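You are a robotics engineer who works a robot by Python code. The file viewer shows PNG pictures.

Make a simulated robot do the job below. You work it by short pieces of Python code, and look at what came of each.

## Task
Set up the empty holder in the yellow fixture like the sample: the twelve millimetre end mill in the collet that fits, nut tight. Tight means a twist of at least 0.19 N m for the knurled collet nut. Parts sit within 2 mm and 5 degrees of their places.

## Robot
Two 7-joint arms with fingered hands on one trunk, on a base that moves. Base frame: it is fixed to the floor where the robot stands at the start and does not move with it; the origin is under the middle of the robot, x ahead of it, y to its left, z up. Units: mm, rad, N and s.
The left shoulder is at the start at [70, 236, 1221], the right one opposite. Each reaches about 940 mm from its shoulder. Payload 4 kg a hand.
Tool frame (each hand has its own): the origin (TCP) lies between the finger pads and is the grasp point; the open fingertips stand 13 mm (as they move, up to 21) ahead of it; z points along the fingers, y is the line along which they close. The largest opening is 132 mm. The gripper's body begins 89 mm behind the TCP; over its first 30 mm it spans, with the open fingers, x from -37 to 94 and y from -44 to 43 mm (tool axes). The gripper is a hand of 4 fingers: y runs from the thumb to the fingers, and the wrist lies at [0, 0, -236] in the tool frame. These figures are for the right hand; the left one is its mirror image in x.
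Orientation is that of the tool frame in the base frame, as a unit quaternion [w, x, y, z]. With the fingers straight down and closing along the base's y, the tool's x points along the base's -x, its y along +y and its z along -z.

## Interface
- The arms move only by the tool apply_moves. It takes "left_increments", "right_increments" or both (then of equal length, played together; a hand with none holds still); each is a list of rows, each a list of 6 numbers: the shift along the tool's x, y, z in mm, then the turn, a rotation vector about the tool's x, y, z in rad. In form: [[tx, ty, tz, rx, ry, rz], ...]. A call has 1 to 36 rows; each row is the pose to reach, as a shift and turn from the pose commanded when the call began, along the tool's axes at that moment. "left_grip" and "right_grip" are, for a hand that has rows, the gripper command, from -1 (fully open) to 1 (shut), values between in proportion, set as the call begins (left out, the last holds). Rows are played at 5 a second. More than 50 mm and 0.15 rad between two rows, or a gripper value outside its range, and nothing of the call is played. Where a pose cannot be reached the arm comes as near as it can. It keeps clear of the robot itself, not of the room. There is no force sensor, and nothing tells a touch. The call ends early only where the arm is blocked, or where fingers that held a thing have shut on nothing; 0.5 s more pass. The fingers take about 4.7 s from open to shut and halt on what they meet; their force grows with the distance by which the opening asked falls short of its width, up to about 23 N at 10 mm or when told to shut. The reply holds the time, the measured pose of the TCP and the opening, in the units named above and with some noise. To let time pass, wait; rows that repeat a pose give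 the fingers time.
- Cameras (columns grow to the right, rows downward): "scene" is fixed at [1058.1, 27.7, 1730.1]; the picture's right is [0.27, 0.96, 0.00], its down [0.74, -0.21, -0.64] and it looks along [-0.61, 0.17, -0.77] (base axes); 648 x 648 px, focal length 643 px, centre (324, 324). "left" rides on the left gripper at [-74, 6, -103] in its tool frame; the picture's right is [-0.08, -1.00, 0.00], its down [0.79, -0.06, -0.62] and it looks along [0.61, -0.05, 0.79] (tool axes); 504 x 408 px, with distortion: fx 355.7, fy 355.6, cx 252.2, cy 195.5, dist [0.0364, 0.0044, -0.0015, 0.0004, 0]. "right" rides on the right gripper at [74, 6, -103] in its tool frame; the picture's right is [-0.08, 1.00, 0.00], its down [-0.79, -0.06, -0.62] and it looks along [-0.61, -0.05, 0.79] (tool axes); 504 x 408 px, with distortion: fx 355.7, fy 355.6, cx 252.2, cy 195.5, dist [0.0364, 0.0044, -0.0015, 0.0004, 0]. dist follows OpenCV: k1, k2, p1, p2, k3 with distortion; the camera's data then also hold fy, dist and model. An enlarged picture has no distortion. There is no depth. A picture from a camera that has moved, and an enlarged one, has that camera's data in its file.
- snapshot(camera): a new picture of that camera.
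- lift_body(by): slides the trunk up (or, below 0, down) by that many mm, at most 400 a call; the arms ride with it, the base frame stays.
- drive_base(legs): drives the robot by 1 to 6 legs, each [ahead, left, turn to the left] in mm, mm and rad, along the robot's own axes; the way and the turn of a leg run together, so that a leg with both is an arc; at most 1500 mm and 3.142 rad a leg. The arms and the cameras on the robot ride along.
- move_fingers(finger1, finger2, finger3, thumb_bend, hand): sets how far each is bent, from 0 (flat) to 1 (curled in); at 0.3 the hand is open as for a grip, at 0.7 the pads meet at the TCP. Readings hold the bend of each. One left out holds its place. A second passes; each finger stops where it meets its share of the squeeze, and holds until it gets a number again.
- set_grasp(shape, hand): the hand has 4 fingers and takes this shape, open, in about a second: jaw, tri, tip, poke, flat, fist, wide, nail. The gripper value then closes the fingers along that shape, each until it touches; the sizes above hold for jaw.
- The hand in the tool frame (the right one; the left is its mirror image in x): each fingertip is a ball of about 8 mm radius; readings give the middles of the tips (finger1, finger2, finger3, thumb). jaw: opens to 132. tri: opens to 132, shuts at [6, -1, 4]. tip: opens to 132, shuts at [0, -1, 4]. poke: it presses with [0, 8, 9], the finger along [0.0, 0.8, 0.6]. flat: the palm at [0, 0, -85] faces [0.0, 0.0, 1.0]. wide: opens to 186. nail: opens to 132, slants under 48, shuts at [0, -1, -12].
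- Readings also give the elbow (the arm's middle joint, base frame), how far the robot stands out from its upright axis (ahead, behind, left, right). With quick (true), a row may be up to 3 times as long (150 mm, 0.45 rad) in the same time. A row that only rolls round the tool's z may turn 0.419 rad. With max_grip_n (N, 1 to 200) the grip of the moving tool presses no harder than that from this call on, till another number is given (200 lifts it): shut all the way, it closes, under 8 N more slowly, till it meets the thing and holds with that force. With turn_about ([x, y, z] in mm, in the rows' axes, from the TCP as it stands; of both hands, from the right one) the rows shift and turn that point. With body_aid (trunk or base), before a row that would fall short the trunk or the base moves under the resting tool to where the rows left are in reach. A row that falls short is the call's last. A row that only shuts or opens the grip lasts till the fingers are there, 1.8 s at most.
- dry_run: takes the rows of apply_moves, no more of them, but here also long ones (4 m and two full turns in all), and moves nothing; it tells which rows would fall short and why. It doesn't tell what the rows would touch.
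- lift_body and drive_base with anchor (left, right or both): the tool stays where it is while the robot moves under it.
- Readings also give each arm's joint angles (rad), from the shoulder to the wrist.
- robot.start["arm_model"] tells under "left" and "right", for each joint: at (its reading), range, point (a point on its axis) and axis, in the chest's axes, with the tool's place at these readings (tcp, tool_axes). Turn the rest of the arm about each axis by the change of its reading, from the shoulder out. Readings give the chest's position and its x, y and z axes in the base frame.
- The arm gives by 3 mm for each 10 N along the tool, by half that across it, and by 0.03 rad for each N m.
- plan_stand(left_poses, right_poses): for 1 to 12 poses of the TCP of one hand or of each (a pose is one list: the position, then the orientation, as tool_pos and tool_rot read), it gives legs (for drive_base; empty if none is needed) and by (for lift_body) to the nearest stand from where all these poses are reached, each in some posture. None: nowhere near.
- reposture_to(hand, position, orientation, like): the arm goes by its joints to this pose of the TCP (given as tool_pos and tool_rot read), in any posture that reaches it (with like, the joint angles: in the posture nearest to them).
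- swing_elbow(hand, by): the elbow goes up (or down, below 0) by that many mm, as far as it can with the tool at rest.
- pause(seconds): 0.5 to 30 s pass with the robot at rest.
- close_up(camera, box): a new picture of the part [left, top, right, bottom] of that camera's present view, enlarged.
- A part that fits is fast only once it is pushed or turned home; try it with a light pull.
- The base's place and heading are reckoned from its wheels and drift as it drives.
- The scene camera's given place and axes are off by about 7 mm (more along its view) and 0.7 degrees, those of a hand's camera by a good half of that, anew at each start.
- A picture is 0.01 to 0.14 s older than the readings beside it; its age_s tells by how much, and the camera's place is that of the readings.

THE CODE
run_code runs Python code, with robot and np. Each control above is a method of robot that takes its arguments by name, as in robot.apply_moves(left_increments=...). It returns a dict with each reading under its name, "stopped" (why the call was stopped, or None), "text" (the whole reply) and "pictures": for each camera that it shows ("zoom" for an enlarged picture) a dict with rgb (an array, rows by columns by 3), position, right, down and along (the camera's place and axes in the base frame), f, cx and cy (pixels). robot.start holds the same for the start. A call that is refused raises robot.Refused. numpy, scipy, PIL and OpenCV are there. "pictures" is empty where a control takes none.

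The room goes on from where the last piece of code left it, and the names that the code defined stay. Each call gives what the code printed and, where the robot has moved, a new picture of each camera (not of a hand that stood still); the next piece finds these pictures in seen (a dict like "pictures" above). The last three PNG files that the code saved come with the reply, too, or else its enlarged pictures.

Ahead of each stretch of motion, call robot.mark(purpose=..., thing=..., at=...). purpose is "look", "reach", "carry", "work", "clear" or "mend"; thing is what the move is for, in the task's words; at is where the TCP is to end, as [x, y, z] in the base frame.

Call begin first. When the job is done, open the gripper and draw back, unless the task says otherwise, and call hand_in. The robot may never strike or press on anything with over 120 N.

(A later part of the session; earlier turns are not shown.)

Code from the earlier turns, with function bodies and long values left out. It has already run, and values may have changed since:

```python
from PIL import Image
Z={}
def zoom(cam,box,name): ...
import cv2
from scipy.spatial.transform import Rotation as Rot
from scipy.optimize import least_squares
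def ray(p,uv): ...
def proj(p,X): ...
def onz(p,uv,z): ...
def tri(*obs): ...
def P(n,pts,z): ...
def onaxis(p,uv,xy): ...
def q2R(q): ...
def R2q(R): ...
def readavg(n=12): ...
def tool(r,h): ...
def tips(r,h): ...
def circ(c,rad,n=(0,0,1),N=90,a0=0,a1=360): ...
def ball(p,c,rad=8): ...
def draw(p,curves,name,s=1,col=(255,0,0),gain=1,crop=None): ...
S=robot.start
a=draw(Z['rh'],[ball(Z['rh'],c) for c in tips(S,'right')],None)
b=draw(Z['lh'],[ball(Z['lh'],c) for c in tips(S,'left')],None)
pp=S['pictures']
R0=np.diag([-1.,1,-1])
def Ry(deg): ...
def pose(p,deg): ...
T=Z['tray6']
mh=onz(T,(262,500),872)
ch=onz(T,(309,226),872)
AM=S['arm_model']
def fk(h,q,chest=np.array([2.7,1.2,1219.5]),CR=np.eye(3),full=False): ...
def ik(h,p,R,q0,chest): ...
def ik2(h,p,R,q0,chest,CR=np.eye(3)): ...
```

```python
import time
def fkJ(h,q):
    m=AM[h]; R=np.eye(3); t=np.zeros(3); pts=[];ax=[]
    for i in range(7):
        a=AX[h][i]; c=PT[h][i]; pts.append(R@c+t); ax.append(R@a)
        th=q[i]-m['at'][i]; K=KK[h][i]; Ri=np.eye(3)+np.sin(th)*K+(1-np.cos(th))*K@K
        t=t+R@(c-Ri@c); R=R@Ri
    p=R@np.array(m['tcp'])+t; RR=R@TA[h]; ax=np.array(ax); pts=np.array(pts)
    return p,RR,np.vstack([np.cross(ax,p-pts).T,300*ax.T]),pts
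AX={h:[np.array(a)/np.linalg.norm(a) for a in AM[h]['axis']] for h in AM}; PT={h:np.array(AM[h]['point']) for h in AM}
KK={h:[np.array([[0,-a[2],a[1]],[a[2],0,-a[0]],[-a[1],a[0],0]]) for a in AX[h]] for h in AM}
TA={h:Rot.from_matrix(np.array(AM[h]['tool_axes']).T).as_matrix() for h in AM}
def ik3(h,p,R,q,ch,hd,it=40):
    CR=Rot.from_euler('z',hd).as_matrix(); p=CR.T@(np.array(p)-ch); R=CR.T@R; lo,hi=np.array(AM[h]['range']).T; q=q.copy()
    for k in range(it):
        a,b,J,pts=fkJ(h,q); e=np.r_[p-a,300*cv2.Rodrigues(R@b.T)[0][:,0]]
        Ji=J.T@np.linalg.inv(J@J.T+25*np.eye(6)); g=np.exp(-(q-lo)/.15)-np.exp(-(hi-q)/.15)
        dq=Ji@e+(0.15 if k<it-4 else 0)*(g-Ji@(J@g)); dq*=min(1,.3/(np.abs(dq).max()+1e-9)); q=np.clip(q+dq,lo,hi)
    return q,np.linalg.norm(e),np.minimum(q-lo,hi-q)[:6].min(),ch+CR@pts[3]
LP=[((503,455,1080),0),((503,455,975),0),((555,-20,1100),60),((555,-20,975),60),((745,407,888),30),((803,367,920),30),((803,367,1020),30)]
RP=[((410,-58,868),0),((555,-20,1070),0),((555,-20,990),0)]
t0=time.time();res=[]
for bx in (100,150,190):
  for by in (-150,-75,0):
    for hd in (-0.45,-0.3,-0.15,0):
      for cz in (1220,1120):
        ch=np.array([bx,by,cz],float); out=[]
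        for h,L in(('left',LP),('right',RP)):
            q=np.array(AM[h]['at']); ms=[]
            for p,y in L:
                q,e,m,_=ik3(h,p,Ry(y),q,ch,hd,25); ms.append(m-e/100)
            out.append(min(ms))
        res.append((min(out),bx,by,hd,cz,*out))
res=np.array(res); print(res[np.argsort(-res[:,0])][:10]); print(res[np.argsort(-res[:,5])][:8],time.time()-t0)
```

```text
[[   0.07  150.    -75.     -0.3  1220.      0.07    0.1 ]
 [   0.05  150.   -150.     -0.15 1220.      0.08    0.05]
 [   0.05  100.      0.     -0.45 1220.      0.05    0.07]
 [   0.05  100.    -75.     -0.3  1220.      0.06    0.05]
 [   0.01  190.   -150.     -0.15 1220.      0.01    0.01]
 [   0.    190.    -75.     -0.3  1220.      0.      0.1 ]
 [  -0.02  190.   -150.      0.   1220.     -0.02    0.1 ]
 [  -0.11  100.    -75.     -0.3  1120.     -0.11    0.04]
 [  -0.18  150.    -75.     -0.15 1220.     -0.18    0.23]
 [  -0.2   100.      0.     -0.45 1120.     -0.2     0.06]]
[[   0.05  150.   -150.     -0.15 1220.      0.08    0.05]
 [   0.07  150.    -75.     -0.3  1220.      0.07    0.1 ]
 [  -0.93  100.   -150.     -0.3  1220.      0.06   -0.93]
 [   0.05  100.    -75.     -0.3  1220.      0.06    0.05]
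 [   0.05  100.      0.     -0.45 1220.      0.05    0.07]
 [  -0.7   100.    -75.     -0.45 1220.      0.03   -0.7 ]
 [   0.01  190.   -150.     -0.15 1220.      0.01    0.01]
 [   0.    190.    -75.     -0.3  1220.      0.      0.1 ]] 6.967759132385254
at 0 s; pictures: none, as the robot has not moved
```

```python
qn=np.array([2.3,0.6,-2.0,2.0,-1.2,0.6,-2.0])
res=[]
for bx in (90,120,150):
  for by in (-50,0,50):
    for hd in (-0.2,-0.1,0):
      for cz in (1270,1220):
        ch=np.array([bx,by,cz],float); out=[]
        for h,L in(('left',LP),('right',RP)):
            q=qn if h=='left' else np.array(AM[h]['at']); ms=[]
            for p,y in L:
                q,e,m,_=ik3(h,p,Ry(y),q,ch,hd,25); ms.append(m-e/100)
            out.append(min(ms))
        res.append((min(out),bx,by,hd,cz,*out))
res=np.array(res); print(res[np.argsort(-res[:,0])][:10])
for ch,hd,q in ((np.array([120,0,1220.]),0,qn),(np.array([125,-75,1220.]),-0.3,np.array(AM['left']['at']))):
    print(ch,hd)
    for p,y in LP:
        q,e,m,el=ik3('left',p,Ry(y),q,ch,hd); print(p,y,q,round(e,1),round(m,2),el)
    q=np.array(AM['right']['at'])
    for p,y in RP:
        q,e,m,el=ik3('right',p,Ry(y),q,ch,hd); print(p,y,q,round(e,1),round(m,2),el)
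```

```text
[[  -0.08   90.     50.      0.   1270.     -0.08    0.18]
 [  -0.34  120.     50.      0.   1270.     -0.34    0.1 ]
 [  -0.62  120.     50.      0.   1220.     -0.62    0.02]
 [  -0.72   90.      0.      0.   1270.     -0.72    0.26]
 [  -0.77   90.     50.      0.   1220.     -0.77    0.11]
 [  -0.85  150.     50.      0.   1220.     -0.85   -0.29]
 [  -0.86  150.     50.      0.   1270.     -0.86    0.03]
 [  -1.12  120.      0.      0.   1270.     -1.12    0.19]
 [  -1.21   90.     50.     -0.1  1270.     -1.21    0.25]
 [  -1.22   90.     50.     -0.1  1220.     -1.22    0.18]]
[ 120.    0. 1220.] 0
(503, 455, 1080) 0 [ 2.97  1.21 -2.57  2.03 -1.47  0.47 -2.6 ] 128.5 0.0 [ 237.07  552.19 1354.36]
(503, 455, 975) 0 [ 2.66  1.4  -2.53  2.07 -1.47  0.19 -2.55] 62.9 0.0 [ 245.24  573.55 1274.83]
(555, -20, 1100) 60 [ 2.43  0.12 -1.98  1.83 -1.05  0.75 -0.36] 0.0 0.42 [ 424.84  246.9  1475.68]
(555, -20, 975) 60 [ 2.19  0.08 -2.06  1.9  -0.97  0.45 -0.29] 0.0 0.48 [ 479.39  234.75 1411.18]
(745, 407, 888) 30 [ 1.85  0.68 -2.26  1.14 -1.19  0.41 -2.15] 0.0 0.28 [ 467.4   432.87 1280.33]
(803, 367, 920) 30 [ 1.8   0.41 -2.32  0.77 -1.24  0.62 -2.24] 0.0 0.22 [ 511.07  351.13 1275.68]
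(803, 367, 1020) 30 [ 1.97  0.33 -2.48  0.71 -1.35  0.82 -2.32] 0.0 0.08 [ 505.5   328.24 1327.66]
(410, -58, 868) 0 [ 1.92  0.19 -2.06  2.4  -1.04 -0.05  2.11] 0.0 0.11 [ 517.03 -274.9  1327.09]
(555, -20, 1070) 0 [ 2.38  0.21 -2.01  1.94 -1.05  0.65  1.72] 0.0 0.42 [ 435.3  -283.34 1460.87]
(555, -20, 990) 0 [ 2.23  0.19 -2.07  1.98 -0.99  0.46  1.76] 0.0 0.48 [ 469.72 -274.35 1421.25]
[ 125.  -75. 1220.] -0.3
(503, 455, 1080) 0 [ 0.54  2.46 -0.84  1.99 -1.16  0.63 -2.89] 0.0 0.1 [ 219.58  387.4  1451.32]
(503, 455, 975) 0 [ 0.52  2.33 -1.04  2.05 -0.95  0.41 -2.8 ] 0.0 0.23 [ 245.98  414.79 1419.71]
(555, -20, 1100) 60 [-0.56  2.48  1.02  2.24 -1.2   0.68 -0.31] 0.0 0.09 [ 475.43  263.87 1457.83]
(555, -20, 975) 60 [-0.88  2.47  0.98  2.32 -1.12  0.31 -0.24] 0.0 0.1 [ 537.83  247.66 1392.07]
(745, 407, 888) 30 [-0.78  2.01  0.21  1.33 -1.04  0.45 -2.22] 0.0 0.37 [ 474.73  387.12 1310.15]
(803, 367, 920) 30 [-0.9   2.25  0.19  1.19 -0.91  0.66 -2.08] 0.0 0.25 [ 521.69  326.82 1334.77]
(803, 367, 1020) 30 [-0.72  2.34  0.09  1.16 -1.05  0.81 -2.17] 0.0 0.23 [ 506.48  311.12 1384.31]
(410, -58, 868) 0 [ 1.87 -0.24 -1.89  2.03 -1.09  0.09  1.95] 0.0 0.16 [ 456.27 -307.35 1308.44]
(555, -20, 1070) 0 [ 2.34 -0.3  -1.87  1.49 -1.07  0.77  1.58] 0.0 0.1 [ 385.7  -266.67 1438.31]
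(555, -20, 990) 0 [ 2.15 -0.32 -1.9   1.52 -1.07  0.58  1.6 ] 0.0 0.08 [ 420.05 -269.68 1388.73]
at 0 s; pictures: none, as the robot has not moved
```

```python
LP=[((503,455,1060),10),((503,455,975),10),((555,-20,1070),60),((555,-20,975),60),((745,407,888),30),((803,367,920),30),((803,367,1000),30)]
res=[]
for bx in (110,140):
  for by in (-100,-50,0):
    for hd in (-0.42,-0.34,-0.26,-0.18):
      for cz in (1270,1220):
        ch=np.array([bx,by,cz],float); out=[]
        for h,L in(('left',LP),('right',RP)):
            q=np.array(AM[h]['at']); ms=[]
            for p,y in L:
                q,e,m,_=ik3(h,p,Ry(y),q,ch,hd,25); ms.append(m-e/100)
            out.append(min(ms))
        res.append((min(out),bx,by,hd,cz,*out))
res=np.array(res); print(res[np.argsort(-res[:,0])][:12])
def zoom(cam,box,name,save=True):
    r=robot.close_up(camera=cam,box=[float(b) for b in box]); p=dict(r['pictures']['zoom']); p['cam']=cam; p['k']=len(ST)-1; Z[name]=p
    if save: Image.fromarray(p['rgb']).save(name+'.png')
    return p
ST=[S]
for n in Z: Z[n]=dict(Z[n]); Z[n]['k']=0; Z[n]['cam']='right' if n in('fixR','nutR','leg') else 'scene'
ims=[]
for cam,box,n in [('left',[0,50,240,244],'L0f'),('left',[378,140,504,242],'L0t'),('right',[264,50,504,244],'R0f'),('right',[0,140,126,242],'R0t')]:
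    p=zoom(cam,box,n,False); ims.append(draw(p,[],None,gain=1.6))
Image.fromarray(np.vstack([np.hstack(ims[:2]),np.hstack(ims[2:])])).save('o1.png')
```

```text
[[   0.1   110.      0.     -0.34 1270.      0.1     0.19]
 [   0.07  140.      0.     -0.34 1270.      0.07    0.22]
 [   0.07  140.   -100.     -0.26 1220.      0.1     0.07]
 [   0.07  140.    -50.     -0.34 1220.      0.07    0.12]
 [   0.06  110.    -50.     -0.34 1220.      0.06    0.08]
 [   0.05  140.   -100.     -0.26 1270.      0.08    0.05]
 [   0.05  110.    -50.     -0.34 1270.      0.05    0.07]
 [   0.04  110.      0.     -0.42 1270.      0.04    0.1 ]
 [   0.04  140.    -50.     -0.34 1270.      0.04    0.1 ]
 [   0.04  110.   -100.     -0.26 1220.      0.09    0.04]
 [   0.03  110.      0.     -0.42 1220.      0.03    0.12]
 [   0.03  140.   -100.     -0.18 1220.      0.03    0.15]]
at 0 s; pictures: o1.png
```

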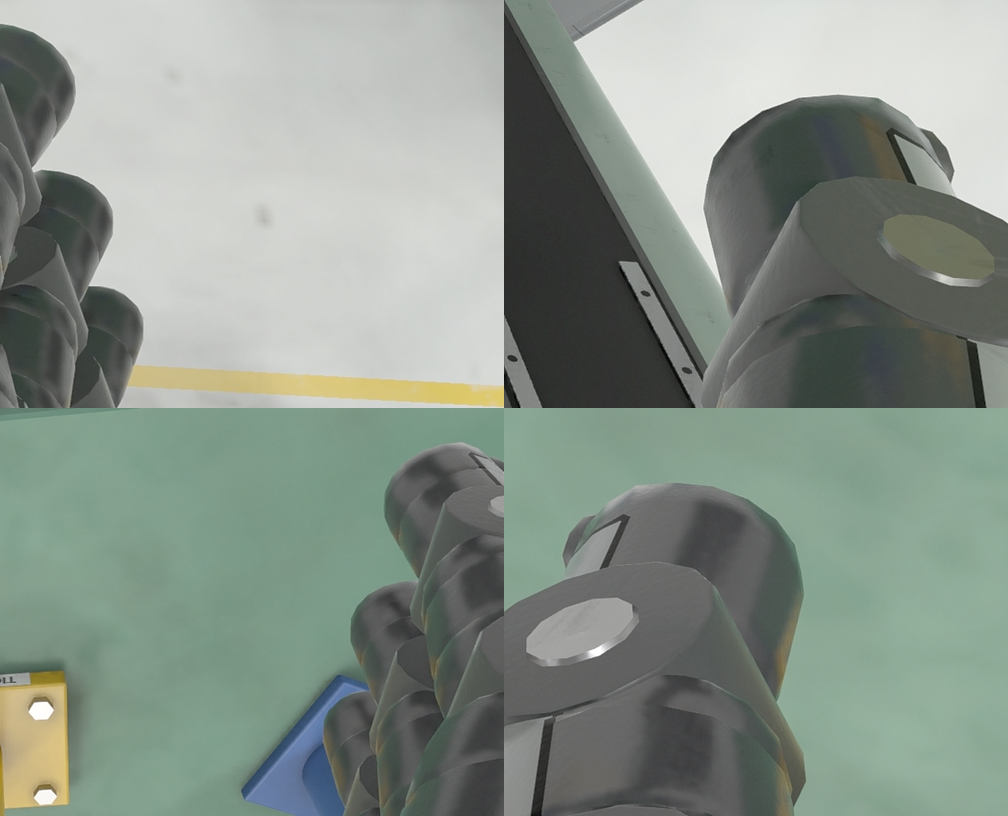

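```python
from scipy.ndimage import map_coordinates, gaussian_filter
def edges(p,C,w,thr=2.5,sig=0.8):
    if '_g' not in p: p['_g']=np.stack([gaussian_filter(255*(p['rgb'][...,i]/255.)**0.7,sig) for i in range(3)])
    uv=proj(p,C); t=np.gradient(uv,axis=0); t/=np.linalg.norm(t,axis=1)[:,None]; n=np.c_[t[:,1],-t[:,0]]
    s=np.arange(-w-1,w+1.01,.25); q=uv[:,None]+s[None,:,None]*n[:,None]
    pr=np.stack([map_coordinates(g,[q[...,1]-.5,q[...,0]-.5],order=1,mode='nearest') for g in p['_g']],-1)
    g=np.linalg.norm(pr[:,8:]-pr[:,:-8],axis=-1)/2; s=s[4:-4]
    i=g.argmax(1); m=g.max(1); H,W=p['rgb'].shape[:2]; e=uv+s[i][:,None]*n
    ok=(m>thr)&(i>0)&(i<len(s)-1)&(e[:,0]>2)&(e[:,0]<W-2)&(e[:,1]>2)&(e[:,1]<H-2)
    return e[ok]
def rays(p,uv):
    uv=np.atleast_2d(np.array(uv,float))
    if p.get('dist') is not None: return np.array([ray(p,q)[1] for q in uv])
    d=p['along']+np.outer((uv[:,0]-p['cx'])/p['f'],p['right'])+np.outer((uv[:,1]-p['cy'])/p['f'],p['down']); return d/np.linalg.norm(d,axis=1)[:,None]
def rcirc(o,d,c,r,n=np.array([0,0,1.])):
    k=((c-o)@n)/(d@n); return np.linalg.norm(o+d*k[:,None]-c,axis=1)-r
def rball(o,d,c,r): return np.linalg.norm(np.cross(d,c-o),axis=1)-r
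MK={}
def fitc(name,pts,z,arcs=((0,360),),w=(4,2.5,2),n=(0,0,1),r=None,c=None,p=None):
    "pts: hand-picked rim pixels (or None with c, r given)"
    p=p or Z[name]; o=p['position']; n=np.array(n,float)
    if pts is not None:
        X=np.array([onz(p,q,z) for q in pts]); e=np.array(pts,float); x=np.r_[X.mean(0)[:2],r or np.linalg.norm(X-X.mean(0),axis=1).mean()]
    else: x=np.r_[c[:2],r]; e=None
    for ww in list(w)+[None]:
        if e is not None:
            d=rays(p,e); s=least_squares(lambda x:np.r_[rcirc(o,d,np.r_[x[:2],z],x[2],n),(x[2]-r)*.3 if r else 0],x,loss='cauchy',f_scale=.15); x=s.x
        if ww: e=np.vstack([edges(p,circ(np.r_[x[:2],z],x[2],n,max(4,int((a1-a0)/5)),a0,a1),ww) for a0,a1 in arcs])
    res=s.fun[:-1]; ok=np.abs(res)<max(.2,2.5*np.median(np.abs(res))); MK.setdefault(name,[]).append((circ(np.r_[x[:2],z],x[2],n),e[ok]))
    print(name,'c',x[:2],'z',round(z,1),'r %.2f'%x[2],'n',ok.sum(),'/',len(ok),'rms %.2f'%res[ok].std()); return e[ok],np.r_[x[:2],z],x[2]
def fitb(name,uv,c0,r,a0,a1,w=(6,3,2),fix=True):
    "a0..a1: picture angles (0 right, 90 down) of the free outline"
    p=Z[name]; o,d=ray(p,uv); D=np.linalg.norm(c0-o); a=p['right']-d*(d@p['right']); a/=np.linalg.norm(a); b=np.cross(d,a); c=o+D*d; x=np.array([0,0,r],float)
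    t=np.radians(np.linspace(a0,a1,30)); T=np.radians(np.arange(0,361,5))
    cur=lambda x,t:c+x[0]*a+x[1]*b+x[2]*(np.outer(np.cos(t),a)+np.outer(np.sin(t),b))
    for ww in w:
        e=edges(p,cur(x,t),ww); dd=rays(p,e); s=least_squares(lambda x:np.r_[rball(o,dd,c+x[0]*a+x[1]*b,r if fix else x[2]),(x[2]-r)*.05],x,loss='cauchy',f_scale=.2); x=s.x
    ok=np.abs(s.fun[:-1])<.3; MK.setdefault(name,[]).append((cur(x,T),e[ok])); print(name,'ball',x,ok.sum(),'rms %.2f'%s.fun[:-1][ok].std()); return e[ok]
def show(names,out,gain=1.3):
    ims=[]
    for n in names:
        im=draw(Z[n],[c for c,e in MK.get(n,[])],None,gain=gain)
        for c,e in MK.get(n,[]):
            for u,v in e: im[int(v),int(u)]=(0,255,255)
        ims.append(im)
    H=max(i.shape[0] for i in ims); Image.fromarray(np.hstack([np.pad(i,((0,H-i.shape[0]),(0,0),(0,0))) for i in ims])).save(out+'.png')
OB=[]
tl,tr=tips(S,'left'),tips(S,'right')
for nm,uv,h,i,r,a0,a1,w in [('L0f',(15,82),'left',0,8.5,-100,20,6),('L0f',(58,219),'left',1,8.5,-100,20,6),('L0f',(96,330),'left',2,8.5,-90,15,6),('L0t',(315,190),'left',3,9,150,290,10),
    ('R0f',(448,92),'right',0,8.5,160,280,6),('R0f',(404,222),'right',1,8.5,160,275,6),('R0f',(370,327),'right',2,8.5,165,265,6),('R0t',(187,170),'right',3,9,-115,20,10),
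    ('rh',(88,428),'right',3,9,-10,120,5),('rh',(576,393),'right',2,8.5,45,160,5),('lh',(83,514),'left',3,9,10,125,5),('lh',(564,481),'left',0,8.5,50,170,5)]:
    c=tips(S,h)[i]; e=fitb(nm,uv,c,r,a0,a1,(w,3,2),fix=False); OB.append((nm,'ball',(h,i),e))
show(['L0f','L0t'],'o1');show(['R0f','R0t'],'o2');show(['rh','lh'],'o3')
```

```text
L0f ball [-0.45  0.19  8.01] 27 rms 0.05
L0f ball [-0.13  0.38  8.13] 29 rms 0.09
L0f ball [-0.13 -0.05  7.99] 30 rms 0.04
L0t ball [0.38 1.18 9.97] 27 rms 0.07
R0f ball [-0.81  0.02  7.7 ] 20 rms 0.08
R0f ball [-0.35 -0.11  7.86] 30 rms 0.07
R0f ball [-0.56 -0.62  7.52] 30 rms 0.10
R0t ball [-0.07  0.75  9.47] 29 rms 0.07
rh ball [-0.22 -0.3   9.04] 29 rms 0.11
rh ball [0.14 0.67 7.49] 30 rms 0.07
lh ball [-0.25 -1.19  9.44] 30 rms 0.08
lh ball [-0.19  0.22  8.06] 27 rms 0.11
at 0 s; pictures: o1.png, o2.png, o3.png
```

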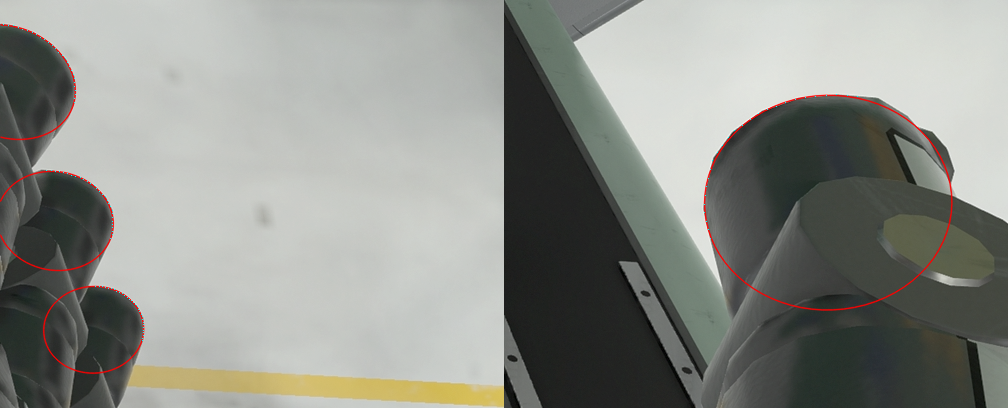

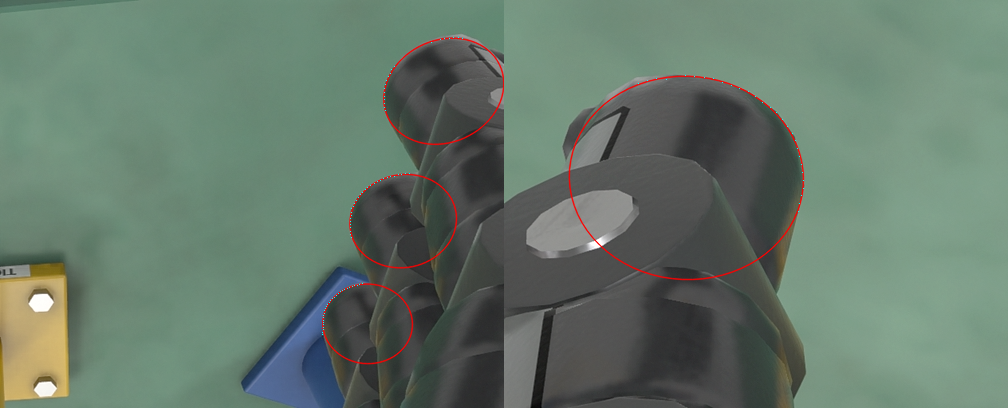

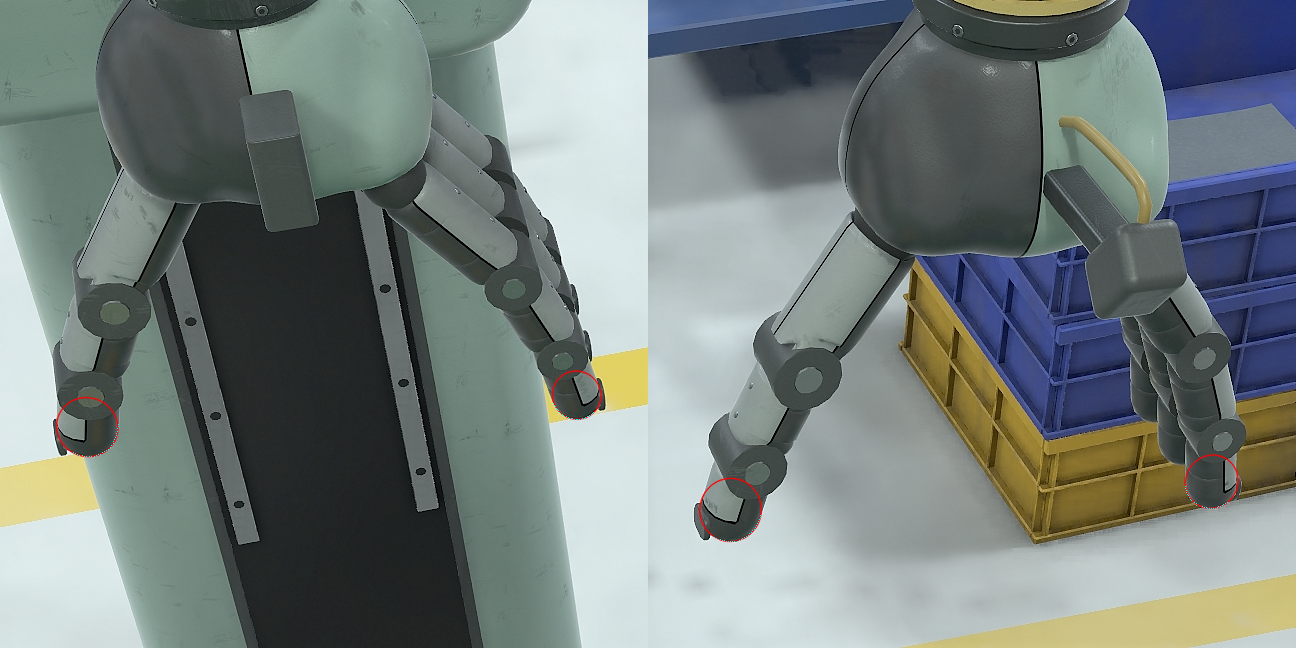

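```python
def addc(name,key,pts,z,**kw):
    e,c,r=fitc(name,pts,z,**kw); OB[:]=[o for o in OB if not(o[0]==name and o[2]==key)]; OB.append((name,'circ',key,e))
    PAR.setdefault('ax_'+key[0],c[:2].copy()); PAR.setdefault('c_%s_%s'%key,np.array([z,r])); return c,r
def addp(name,key,uv,z=None):
    OB[:]=[o for o in OB if not(o[0]==name and o[2]==key)]; OB.append((name,'pt',key,np.array([uv],float)))
    if 'p_'+key not in PAR: PAR['p_'+key]=onz(Z[name],uv,z)
def blob(name,uv,tol=12,rad=40):
    im=cv2.GaussianBlur(Z[name]['rgb'],(0,0),.7).astype(float); u,v=int(uv[0]),int(uv[1]); c=im[v-2:v+3,u-2:u+3].mean((0,1))
    yy,xx=np.mgrid[:im.shape[0],:im.shape[1]]; m=(np.abs(im-c).max(2)<tol)&((xx-u)**2+(yy-v)**2<rad**2)
    n,l=cv2.connectedComponents(m.astype(np.uint8),connectivity=4); m=l==l[v,u]; q=(xx[m].mean()+.5,yy[m].mean()+.5); print(name,uv,np.array(q),m.sum()); return q
PAR={}
for i,(u,v) in enumerate(zip([(104,404),(466,316),(507,492),(131,587)],[(100,130),(414,107),(421,235),(134,252)])):
    addp('fix','bolt%d'%i,blob('fix',u,25),868); addp('fixR','bolt%d'%i,blob('fixR',v,60))
addc('fix',('fix','bore'),[(219,340),(275,289),(327,332),(268,383),(232,370),(312,301)],937,arcs=((-60,60),(120,240)))
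addc('fixR',('fix','bore'),[(258,285),(262,349),(225,297),(296,297),(228,339),(296,337)],937,arcs=((-60,60),(120,240)))
addc('fix',('nut','hole'),[(108,116),(138,90),(165,111),(135,137)],872)
addc('nutR',('nut','hole'),[(181,230),(238,182),(301,240),(245,292)],872)
addc('nutR',('nut','top'),[(129,222),(235,132),(353,240),(250,336)],872)
addc('hold',('hold','in'),[(375,115),(420,84),(476,126),(430,160)],987)
addc('hold',('hold','flange'),[(313,195),(323,163),(340,241),(400,266),(428,265),(487,210),(480,237)],952,arcs=((-130,-5),(50,95)))
addc('hold',('hold','stand'),[(274,240),(300,186),(310,305),(390,335),(470,310),(495,265)],933,arcs=((-150,80),))
show(['fix','hold'],'o1');show(['fixR','nutR'],'o2')
```

```text
fix (104, 404) [104.29 401.98] 999
fixR (100, 130) [100.71 130.47] 663
fix (466, 316) [466.24 314.68] 940
fixR (414, 107) [414.77 107.9 ] 697
fix (507, 492) [507.51 491.67] 1091
fixR (421, 235) [421.02 236.05] 525
fix (131, 587) [130.42 586.82] 1149
fixR (134, 252) [135.2 254.8] 502
fix c [552.81 -24.86] z 937 r 16.88 n 44 / 48 rms 0.09
fixR c [554.6  -19.16] z 937 r 16.58 n 45 / 48 rms 0.08
fix c [408.99 -62.16] z 872 r 9.95 n 68 / 72 rms 0.08
nutR c [409.71 -56.06] z 872 r 9.75 n 72 / 72 rms 0.03
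nutR c [409.68 -56.03] z 872 r 18.25 n 67 / 69 rms 0.06
hold c [500.5  449.39] z 987 r 13.11 n 72 / 72 rms 0.07
hold c [498.2 450.9] z 952 r 23.03 n 33 / 33 rms 0.07
hold c [499.11 450.  ] z 933 r 30.04 n 43 / 45 rms 0.08
at 0 s; pictures: o1.png, o2.png
```

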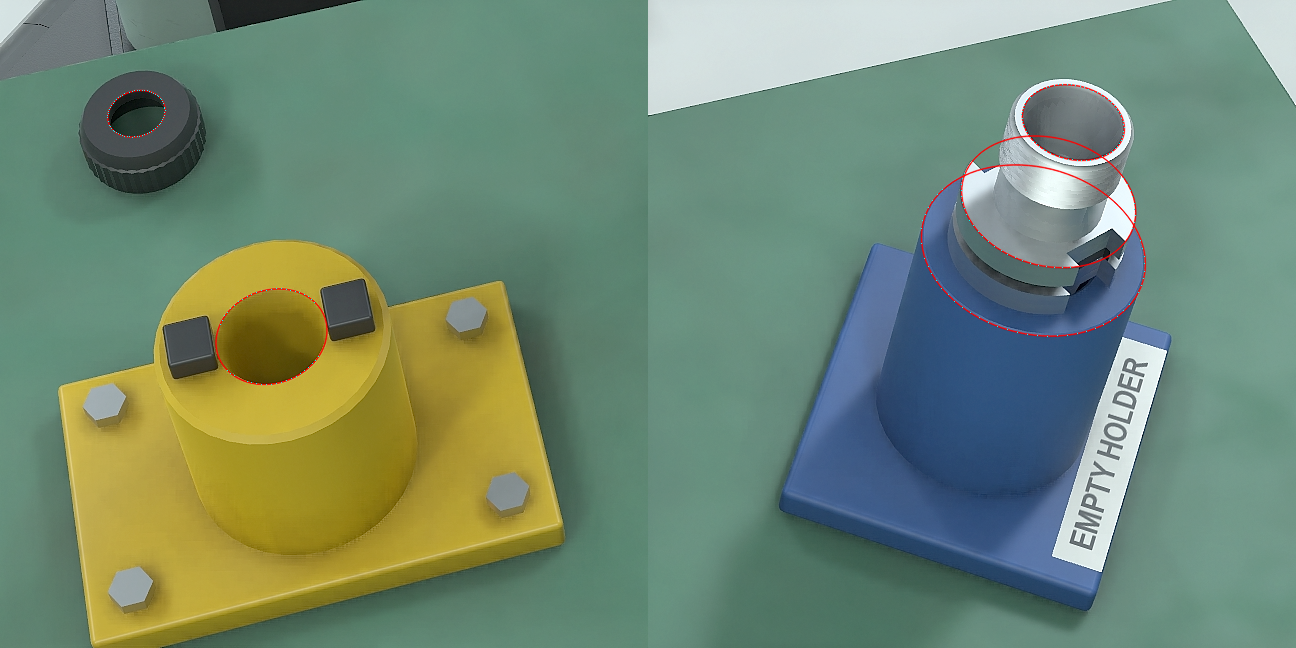

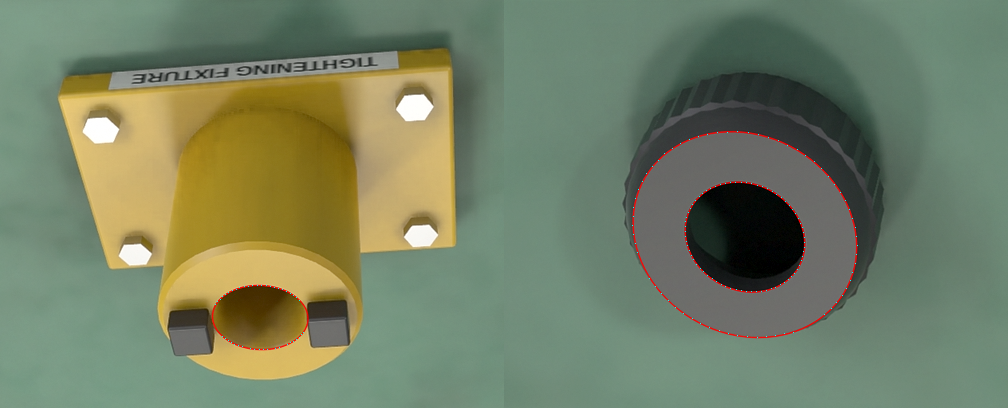

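```python
LOG=[S]
robot.mark(purpose='reach',thing='empty holder',at=[563,175,1166])
r=robot.drive_base(legs=[[130,-14,-0.33]]); LOG.append(r); print(r['text']); print(r['pictures'].keys())
```

```text
t: 2.0
left_tool_pos: [563.7, 172.6, 1166.1]
left_tool_rot: [-0.001, 0.164, 0.986, -0.001]
left_opening: 131.7
left_shape: jaw
left_bend: [0.3, 0.3, 0.3, 0.3]
left_fingertips: [[-22.6, 73.8, 4.5], [-0.1, 73.9, 4.7], [22.5, 73.8, 5.1], [-0.3, -76.2, 4.0]]
left_joint angles: [0.101, 2.342, 0.394, 2.257, -1.323, 0.878, -2.217]
left_elbow: [349.6, 392.3, 1474.3]
right_tool_pos: [449.8, -127.6, 1095.6]
right_tool_rot: [-0.001, 0.165, 0.986, 0.0]
right_opening: 132.0
right_shape: jaw
right_bend: [0.3, 0.3, 0.3, 0.3]
right_fingertips: [[22.7, 74.6, 4.7], [-0.4, 73.0, 4.8], [-23.1, 73.7, 4.9], [-0.9, -74.6, 4.1]]
right_joint angles: [2.327, 0.208, -1.655, 2.129, -1.199, 0.656, 2.018]
right_elbow: [341.3, -405.3, 1455.6]
trunk travel left (down, up): [-700.0, 240.0]
robot x, y, heading: [129.7, -32.6, -0.332]
stands out: [447.0, 288.0, 560.0, 343.0]
chest position: [129.1, -35.6, 1222.0]
chest axes: [[0.9454, -0.326, -0.0025], [0.326, 0.9454, -0.001], [0.0027, 0.0002, 1.0]]
dict_keys([])
at 2 s; pictures: scene, right, left
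```

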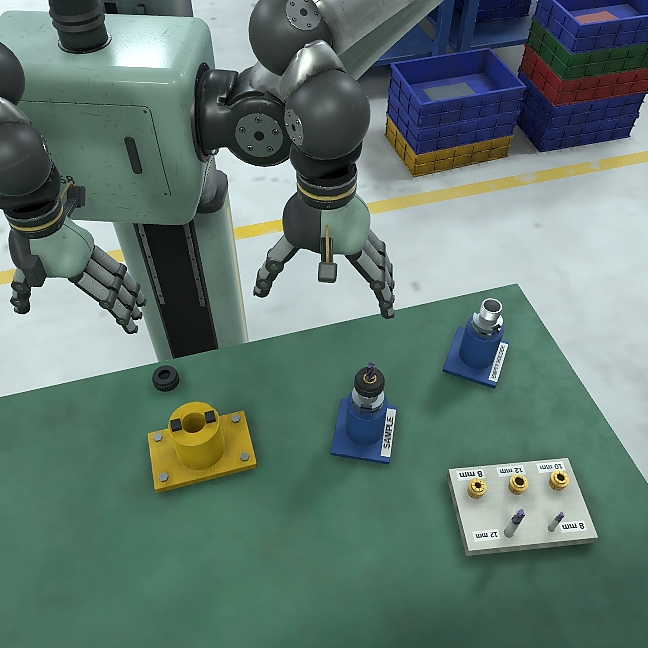

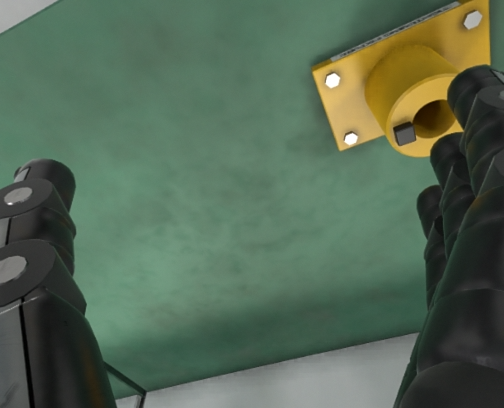

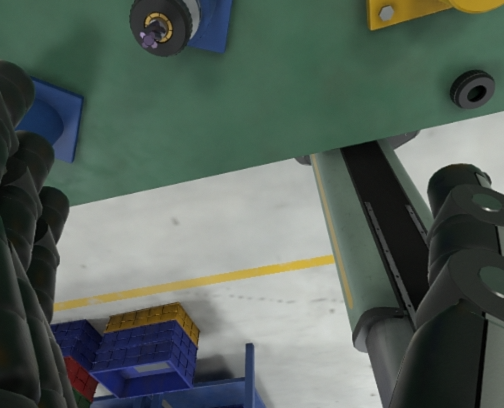

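```python
def newstate(r):
    r=dict(r); r['pictures']={}
    for c in('left','right'): r['pictures'][c]=robot.snapshot(camera=c)['pictures'][c]
    ST.append(r); return len(ST)-1
k=newstate(r)
def zat(cam,uv,name,mag=6):
    W,H=(648,648) if cam=='scene' else (504,408); w,h=W/mag,H/mag
    l=min(max(uv[0]-w/2,0),W-w); t=min(max(uv[1]-h/2,0),H-h); return zoom(cam,[l,t,l+w,t+h],name,False)
zat('left',(165,30),'L1s',4); zat('left',(470,88),'L1n'); zat('left',(390,20),'L1b'); zat('left',(60,120),'L1h',4); zoom('right',[304,0,504,162],'R1f',False)
zat('scene',(75,290),'S1r',4.3); zat('scene',(325,285),'S1l',4)
show(['L1s','L1n','L1b'],'o1');show(['L1h','R1f'],'o2');show(['S1r','S1l'],'o3')
np.set_printoptions(precision=4)
for h in('left','right'):
    p,R=tool(ST[1],h); c=ST[1]['pictures'][h]; print(h,c['position'],c['right'],c['along'],R.T@(c['position']-p),R.T@c['right'],R.T@c['down'],R.T@c['along'])
np.set_printoptions(precision=2)
```

```text
left [ 637.2  153.4 1268.7] [-0.2524 -0.9677  0.0011] [-0.5985  0.1553 -0.7859] [ -75.5888    5.3895 -102.7372] [-0.0744 -0.9973  0.0011] [ 0.7848 -0.0592 -0.6169] [ 0.6153 -0.045   0.787 ]
right [ 380.4  -98.2 1197.1] [ 0.3974  0.9176 -0.0004] [ 0.5645 -0.2448 -0.7883] [  75.3908    5.1703 -101.3532] [-0.077   0.997  -0.0001] [-0.7847 -0.0607 -0.6168] [-0.615  -0.0474  0.7871]
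at 2 s; pictures: o1.png, o2.png, o3.png
```

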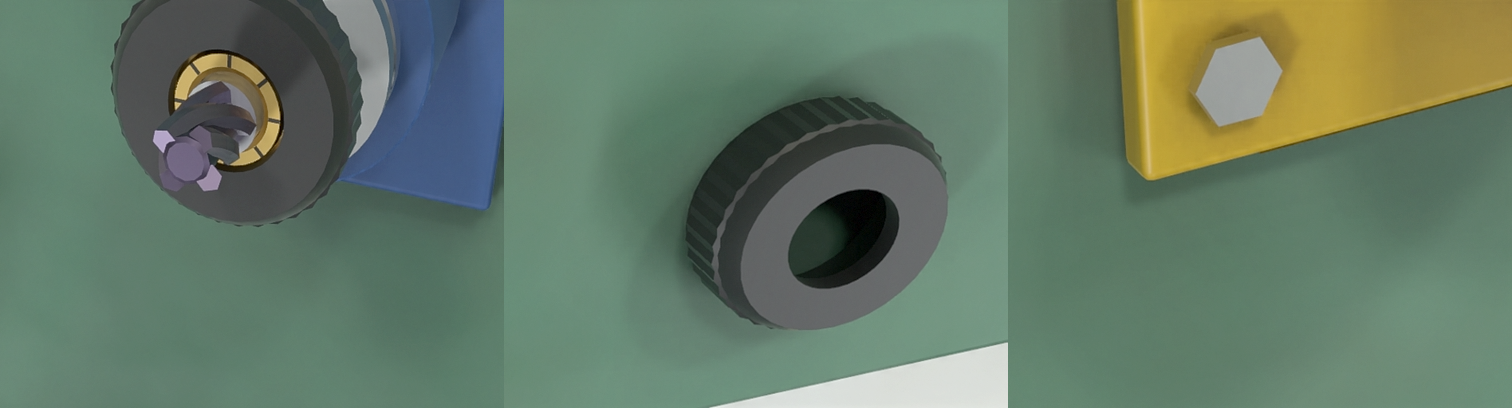

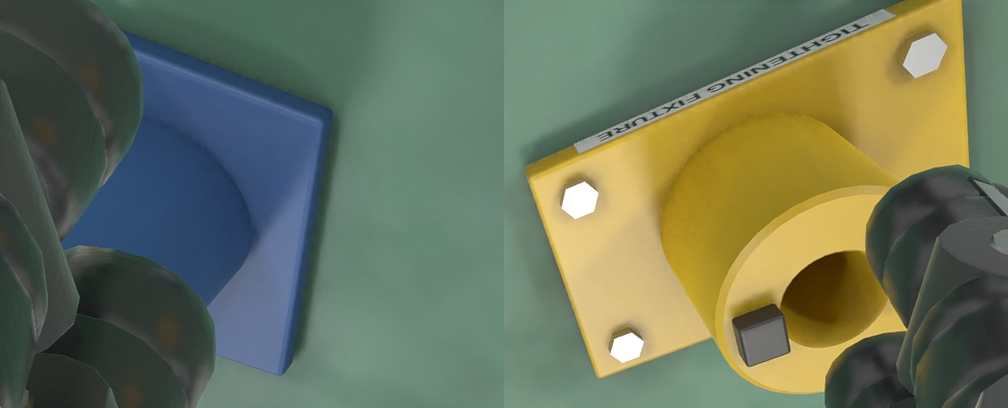

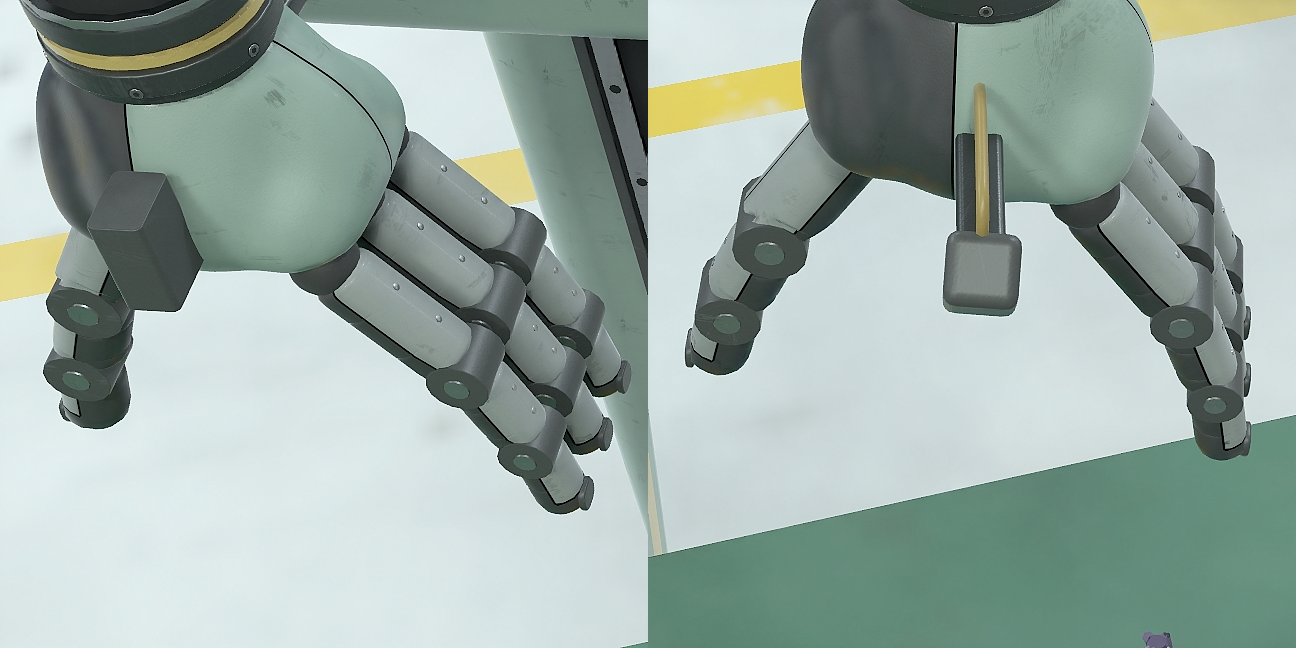

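```python
addp('L1b','bolt1',blob('L1b',(230,82),25,60))
for i,uv in((0,(75,200)),(1,(420,56)),(3,(123,347))): addp('R1f','bolt%d'%i,blob('R1f',uv,45))
addc('L1n',('nut','hole'),[(284,255),(360,189),(395,222),(315,289),(310,207),(370,268)],872)
addc('L1n',('nut','top'),[(236,268),(378,143),(444,205),(305,329),(285,182),(395,294)],872)
addc('L1s',('samp','hole'),[(168,100),(218,50),(284,120),(235,172)],998)
addc('samp',('samp','hole'),[(311,130),(352,167),(396,134),(322,109),(385,158),(322,156)],998,arcs=((-130,130),),w=(2,1.5))
addp('L1s','stip',(185.5,159.5),1029); addp('samp','stip',(361,56))
addc('R1f',('fix','bore'),[(345,251),(300,270),(320,347),(370,322),(290,336)],937,arcs=((-60,30),(160,240)))
for nm,uv,h,i,a0,a1 in [('S1r',(97,397),'right',3,0,120),('S1r',(561,487),'right',2,60,150),('S1r',(585,428),'right',1,60,130),('S1r',(605,370),'right',0,60,130),('S1l',(72,343),'left',3,10,130),('S1l',(573,432),'left',0,60,170)]:
    OB.append((nm,'ball',(h,i),fitb(nm,uv,tips(ST[1],h)[i],9.6 if i==3 else 7.9,a0,a1,(4,3,2))))
def rv(v): return cv2.Rodrigues(np.array(v,float))[0]
def camR(c): return Rot.from_matrix(np.c_[c['right'],c['down'],c['along']]).as_matrix()
def mount(h):
    s=1 if h=='right' else -1; az=0.0775; t=np.radians(38)
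    al=np.array([-s*np.sin(t)*np.cos(az),-np.sin(t)*np.sin(az),np.cos(t)]); ri=np.array([-np.sin(az),s*np.cos(az),0])
    return np.array([s*74.4,5.8,-102.6]),np.c_[ri,np.cross(al,ri),al]
def fused(r,h):
    p,R=tool(r,h)
    if h in r['pictures']:
        c=r['pictures'][h]; mp,mR=mount(h); R2=camR(c)@mR.T; R=rv(.6*Rot.from_matrix(R2@R.T).as_rotvec())@R; p=.5*p+.5*(c['position']-R2@mp)
    return p,R
OPEN={'left':np.array([[-23,73.85,4.8],[0,73.85,4.8],[23,73.85,4.8],[0,-75.6,4.1]]),'right':np.array([[23,73.85,4.8],[0,73.85,4.8],[-23,73.85,4.8],[0,-75.6,4.1]])}
HP={};TIP={};PRI={}
for k in(0,1):
    for h in OPEN: TIP[k,h]=OPEN[h]
def prior(n,v,s):
    PAR.setdefault(n,np.array(v,float)); PRI[n]=(np.array(v,float),np.array(s,float))
prior('scene',np.zeros(6),[7,7,9,10,10,10]); prior('left',np.zeros(6),[2.5]*3+[4.5]*3); prior('right',np.zeros(6),[2.5]*3+[4.5]*3); prior('odo',np.zeros(3),[4,4,8]); prior('rb',[7.9,9.6],[.1,.15])
def hand(k,h,Q=None):
    Q=Q or PAR
    if (k,h) not in HP: HP[k,h]=fused(ST[k],h); prior('h_%d_%s'%(k,h),np.zeros(6),[.45]*3+[1.2]*3)
    p,R=HP[k,h]; e=Q['h_%d_%s'%(k,h)]; p=p+e[:3]; R=rv(e[3:]/1e3)@R
    if k==0: o=Q['odo']; G=rv([0,0,o[2]/1e3]); p=G@p+[o[0],o[1],0]; R=G@R
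    return p,R
MT={h:mount(h) for h in OPEN}; SC=(np.array(pp['scene']['position']),camR(pp['scene']))
def campose(cam,k,Q=None):
    Q=Q or PAR; e=Q[cam]
    if cam=='scene': return SC[0]+e[:3],rv(e[3:]/1e3)@SC[1]
    p,R=hand(k,cam,Q); mp,mR=MT[cam]; return p+R@(mp+e[:3]),R@rv(e[3:]/1e3)@mR
def refresh(names=None):
    for n in names or Z:
        p=Z[n]; o,R=campose(p['cam'],p['k']); p['position']=o; p['right'],p['down'],p['along']=R.T
def tipsT(k,h):
    if (k,h) in TIP: return TIP[k,h]
    t=np.array(ST[k][h+'_fingertips']); t[:,0]=OPEN[h][:,0]; return t
def obres(Q,raw=False):
    out=[];CP={}
    for n,kind,key,e in OB:
        p=Z[n]; ck=(p['cam'],p['k'])
        if ck not in CP: CP[ck]=campose(*ck,Q)
        o,R=CP[ck]; d=np.c_[(e[:,0]-p['cx'])/p['f'],(e[:,1]-p['cy'])/p['f'],np.ones(len(e))]; 
        if kind=='pt':
            X=R.T@(Q['p_'+key]-o); x=X[:2]-d[0,:2]*X[2]; sg=np.hypot(.08,.6*X[2]/p['f'])
        else:
            d=d@R.T; d/=np.linalg.norm(d,axis=1)[:,None]
            if kind=='circ': z,r=Q['c_%s_%s'%key]; x=rcirc(o,d,np.r_[Q['ax_'+key[0]],z],r); sg=.12*np.sqrt(len(e)/4)
            else: hp,hR=hand(p['k'],key[0],Q); x=rball(o,d,hp+hR@tipsT(p['k'],key[0])[key[1]],Q['rb'][int(key[1]==3)]); sg=(.25 if (p['k'],key[0]) in TIP else .5)*np.sqrt(len(e)/2.5)
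        out.append(x if raw else x/sg)
    return out
def BA(verbose=True,showk=()):
    for k in range(len(ST)):
        for h in OPEN: hand(k,h)
    used={'h_%d_%s'%(Z[n]['k'],Z[n]['cam']) for n,_,_,_ in OB}|{'h_%d_%s'%(Z[n]['k'],key[0]) for n,kind,key,_ in OB if kind=='ball'}
    ks=[n for n in PAR if not n.startswith('h_') or n in used]; ix=np.cumsum([0]+[len(PAR[n]) for n in ks]); x0=np.concatenate([PAR[n] for n in ks])
    un=lambda x:{**PAR,**{n:x[ix[i]:ix[i+1]] for i,n in enumerate(ks)}}
    def f(x):
        Q=un(x); return np.concatenate(obres(Q)+[(Q[n]-PRI[n][0])/PRI[n][1] for n in ks if n in PRI]+[(x-x0)/200])
    x=x0.copy()
    for it in range(3):
        r0=f(x); J=np.array([(f(x+1e-3*np.eye(len(x))[i])-r0)/1e-3 for i in range(len(x))]).T; x=x-np.linalg.solve(J.T@J,J.T@r0)
    sd=un(np.sqrt(np.diag(np.linalg.inv(J.T@J)))); PAR.update({n:v.copy() for n,v in un(x).items()}); refresh(); print('chi2 %.1f'%(f(x)**2).sum())
    for n in ks:
        if verbose or any(s in n for s in showk): print(n,PAR[n],'+-',sd[n])
    print('bad',[(o[0],o[2],round(float((x**2).sum()),1)) for o,x in zip(OB,obres(PAR)) if (x**2).sum()>5])
t0=time.time();BA();print(time.time()-t0)
```

```text
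L1b (230, 82) [231.22  81.94] 4975
R1f (75, 200) [ 76.02 200.53] 891
R1f (420, 56) [421.    55.66] 1209
R1f (123, 347) [123.02 347.86] 636
L1n c [412.82 -53.5 ] z 872 r 9.97 n 72 / 72 rms 0.04
L1n c [412.83 -53.49] z 872 r 18.63 n 70 / 71 rms 0.04
L1s c [591.86 233.2 ] z 998 r 9.84 n 44 / 50 rms 0.09
samp c [584.77 224.36] z 998 r 9.80 n 39 / 43 rms 0.08
R1f c [554.2  -17.73] z 937 r 16.51 n 33 / 33 rms 0.07
S1r ball [-0.31  0.26  9.6 ] 30 rms 0.10
S1r ball [0.03 0.21 7.9 ] 30 rms 0.08
S1r ball [-1.22  0.15  7.9 ] 23 rms 0.11
S1r ball [-1.68  0.45  7.9 ] 21 rms 0.11
S1l ball [-0.1   0.02  9.6 ] 30 rms 0.08
S1l ball [0.28 0.42 7.9 ] 30 rms 0.06
chi2 642.5
p_bolt0 [525.68 -76.62 869.7 ] +- [0.58 0.51 0.72]
p_bolt1 [523.61  43.11 870.06] +- [0.58 0.46 0.7 ]
p_bolt2 [591.52  44.35 869.84] +- [0.63 0.49 0.74]
p_bolt3 [593.59 -75.44 869.63] +- [0.59 0.53 0.75]
ax_fix [558.7  -16.28] +- [0.49 0.43]
c_fix_bore [938.7   16.75] +- [0.54 0.04]
ax_nut [414.07 -53.94] +- [0.58 0.5 ]
c_nut_hole [870.9    9.88] +- [0.66 0.04]
c_nut_top [870.86  18.44] +- [0.67 0.05]
ax_hold [705.94 300.56] +- [60.29 45.35]
c_hold_in [1260.59    7.97] +- [78.93  1.35]
c_hold_flange [1240.64   14.35] +- [82.3   2.43]
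c_hold_stand [1227.83   18.86] +- [84.47  3.2 ]
ax_samp [587.44 231.75] +- [0.53 0.48]
c_samp_hole [998.52   9.72] +- [0.81 0.05]
p_stip [ 588.06  231.17 1029.76] +- [0.52 0.49 0.85]
scene [ 1.05  5.37 -2.28  6.92 -1.68  5.21] +- [1.28 1.33 1.7  1.26 2.24 1.57]
left [  3.8   -1.92   3.7   -3.24  -0.85 -12.65] +- [0.34 0.35 0.31 1.76 2.33 1.48]
right [-0.33  0.75 -1.64 -3.99 -8.01 -0.37] +- [0.3  0.3  0.29 1.57 1.96 1.33]
odo [-0.52 -0.92  4.64] +- [0.66 0.97 1.83]
rb [8.01 9.38] +- [0.09 0.11]
h_0_left [-0.39  0.05  0.59 -0.61  0.05 -0.57] +- [0.42 0.38 0.39 1.12 1.2  1.15]
h_0_right [ 0.38 -0.07 -0.35  0.12 -0.21 -0.19] +- [0.41 0.37 0.33 1.02 1.1  1.1 ]
h_1_left [ 0.09  0.19 -0.06 -0.32  0.01  0.19] +- [0.39 0.37 0.37 1.1  1.15 1.08]
h_1_right [-0.08 -0.2  -0.18 -0.46  0.07 -0.47] +- [0.39 0.37 0.35 1.03 1.09 1.06]
bad [('hold', ('hold', 'in'), 200.6), ('hold', ('hold', 'flange'), 181.1), ('hold', ('hold', 'stand'), 191.2)]
0.9212851524353027
at 2 s; pictures: none, as the robot has not moved
```

```python
PAR['ax_hold']=np.array([501.,457]); PAR['c_hold_in']=np.array([987,13.1]); PAR['c_hold_flange']=np.array([954,23.]); PAR['c_hold_stand']=np.array([934,30.])
prior('c_hold_stand',[934,30.],[2,1]); BA(False,('hold',))
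zf=PAR['c_hold_flange'][0]; X=np.array([onz(Z['hold'],q,zf) for q in [(431,265),(476,240),(419,254),(464,229),(324,161)]])[:,:2]-PAR['ax_hold']
print(X,np.degrees(np.arctan2(X[:,1],X[:,0])),np.linalg.norm(X,axis=1))
CMD={h:hand(1,h) for h in OPEN}
def yawof(R): return np.degrees(np.arctan2(-R[1,0],-R[0,0]))
from scipy.interpolate import BSpline
def curve(pts,N=400):
    pts=np.array(pts,float); kk=min(2,len(pts)-1); t=np.r_[[0]*kk,np.linspace(0,1,len(pts)-kk+1),[1]*kk]; return BSpline(t,pts,kk)(np.linspace(0,1,N))
def ease(n,a=.3,b=.3):
    t=(np.arange(n*20)+.5)/(n*20); v=np.minimum(1,np.minimum((t+.03)/a,(1.03-t)/b)); s=np.cumsum(v); return (s/s[-1])[19::20]
def path(h,pts,R1,n,rot=(0,1),a=.3,b=.3):
    p0,R=CMD[h]; C=curve([p0]+list(pts)); L=np.r_[0,np.cumsum(np.linalg.norm(np.diff(C,axis=0),axis=1))]+np.arange(len(C))*1e-9; s=ease(n,a,b)
    w=Rot.from_matrix((R if R1 is None else R1)@R.T).as_rotvec()
    return [(np.array([np.interp(u*L[-1],L,C[:,i]) for i in range(3)]),rv(w*np.clip((u-rot[0])/(rot[1]-rot[0]),0,1))@R) for u in s]
def rows(h,ps):
    p0,R=CMD[h]; return [[float(v) for v in np.r_[R.T@(p-p0),Rot.from_matrix(R.T@Q).as_rotvec()]] for p,Q in ps]
def steps(h,ps):
    q=[CMD[h]]+ps; return max(np.linalg.norm(a[0]-b[0]) for a,b in zip(q,q[1:])),max(Rot.from_matrix(a[1].T@b[1]).magnitude() for a,b in zip(q,q[1:]))
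def dry(**ps):
    print({h:steps(h,v) for h,v in ps.items()}); print(robot.dry_run(**{h+'_increments':rows(h,v) for h,v in ps.items()})['text'])
def report(r,hs):
    for h in hs:
        p,R=hand(len(ST)-1,h); print(h,'at',p,'yaw %.2f'%yawof(R),'z',R[:,2]*1000,'| err',p-CMD[h][0],'mrad',1000*Rot.from_matrix(R@CMD[h][1].T).as_rotvec(),'\n  open',r[h+'_opening'],r[h+'_bend'],r[h+'_fingertips'],'\n  q',r[h+'_joint angles'],'chest',r['chest position'])
def go(left=None,right=None,**kw):
    ps={h:v for h,v in(('left',left),('right',right)) if v}
    r=robot.apply_moves(**{h+'_increments':rows(h,v) for h,v in ps.items()},**kw)
    for h,v in ps.items(): CMD[h]=v[-1]
    k=newstate(r); print('state',k,'t',r['t'],'stopped',r['stopped'],[l for l in r['text'].split('\n') if not l.startswith(('left_','right_','t:','trunk','robot x','stands','chest'))]); report(r,ps); return r
print({h:(CMD[h][0],yawof(CMD[h][1]),CMD[h][1][:,2]*1000) for h in CMD})
hx=PAR['ax_hold']
pl=path('left',[(hx[0]+5,hx[1]-20,1130),(hx[0],hx[1],1035)],Ry(5),12); pr=path('right',[(395,-195,1070)],Ry(45),12)
dry(left=pl,right=pr)
```

```text
chi2 64.3
ax_hold [500.54 457.19] +- [1.72 1.24]
c_hold_in [986.3   13.13] +- [1.87 0.07]
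c_hold_flange [954.41  23.01] +- [1.95 0.1 ]
c_hold_stand [934.02  30.  ] +- [1.99 0.12]
bad []
[[ 22.51  -1.32]
 [ 17.71  13.84]
 [ 18.25  -2.81]
 [ 13.41  12.38]
 [-18.13 -14.01]] [  -3.36   38.02   -8.76   42.71 -142.31] [22.55 22.48 18.47 18.25 22.92]
{'left': (array([ 564.23,  172.62, 1166.19]), np.float64(-18.980087983530314), array([  -2.99,   -1.13, -999.99])), 'right': (array([ 449.25, -127.98, 1094.9 ]), np.float64(-19.017543041169834), array([   -1.09,    -0.46, -1000.  ]))}
{'left': (np.float64(36.88886013731169), 0.04607438508871099), 'right': (np.float64(9.87953127094225), 0.12299798548277348)}
every row is in reach
left fingertips at the last pose, as now bent (base frame): [[516.0, 533.0, 1031.0], [493.0, 531.0, 1031.0], [470.0, 529.0, 1031.0], [506.0, 381.0, 1032.0]]
right fingertips at the last pose, as now bent (base frame): [[325.0, -160.0, 1066.0], [342.0, -143.0, 1066.0], [358.0, -127.0, 1066.0], [447.0, -249.0, 1067.0]]
at 2 s; pictures: scene
```

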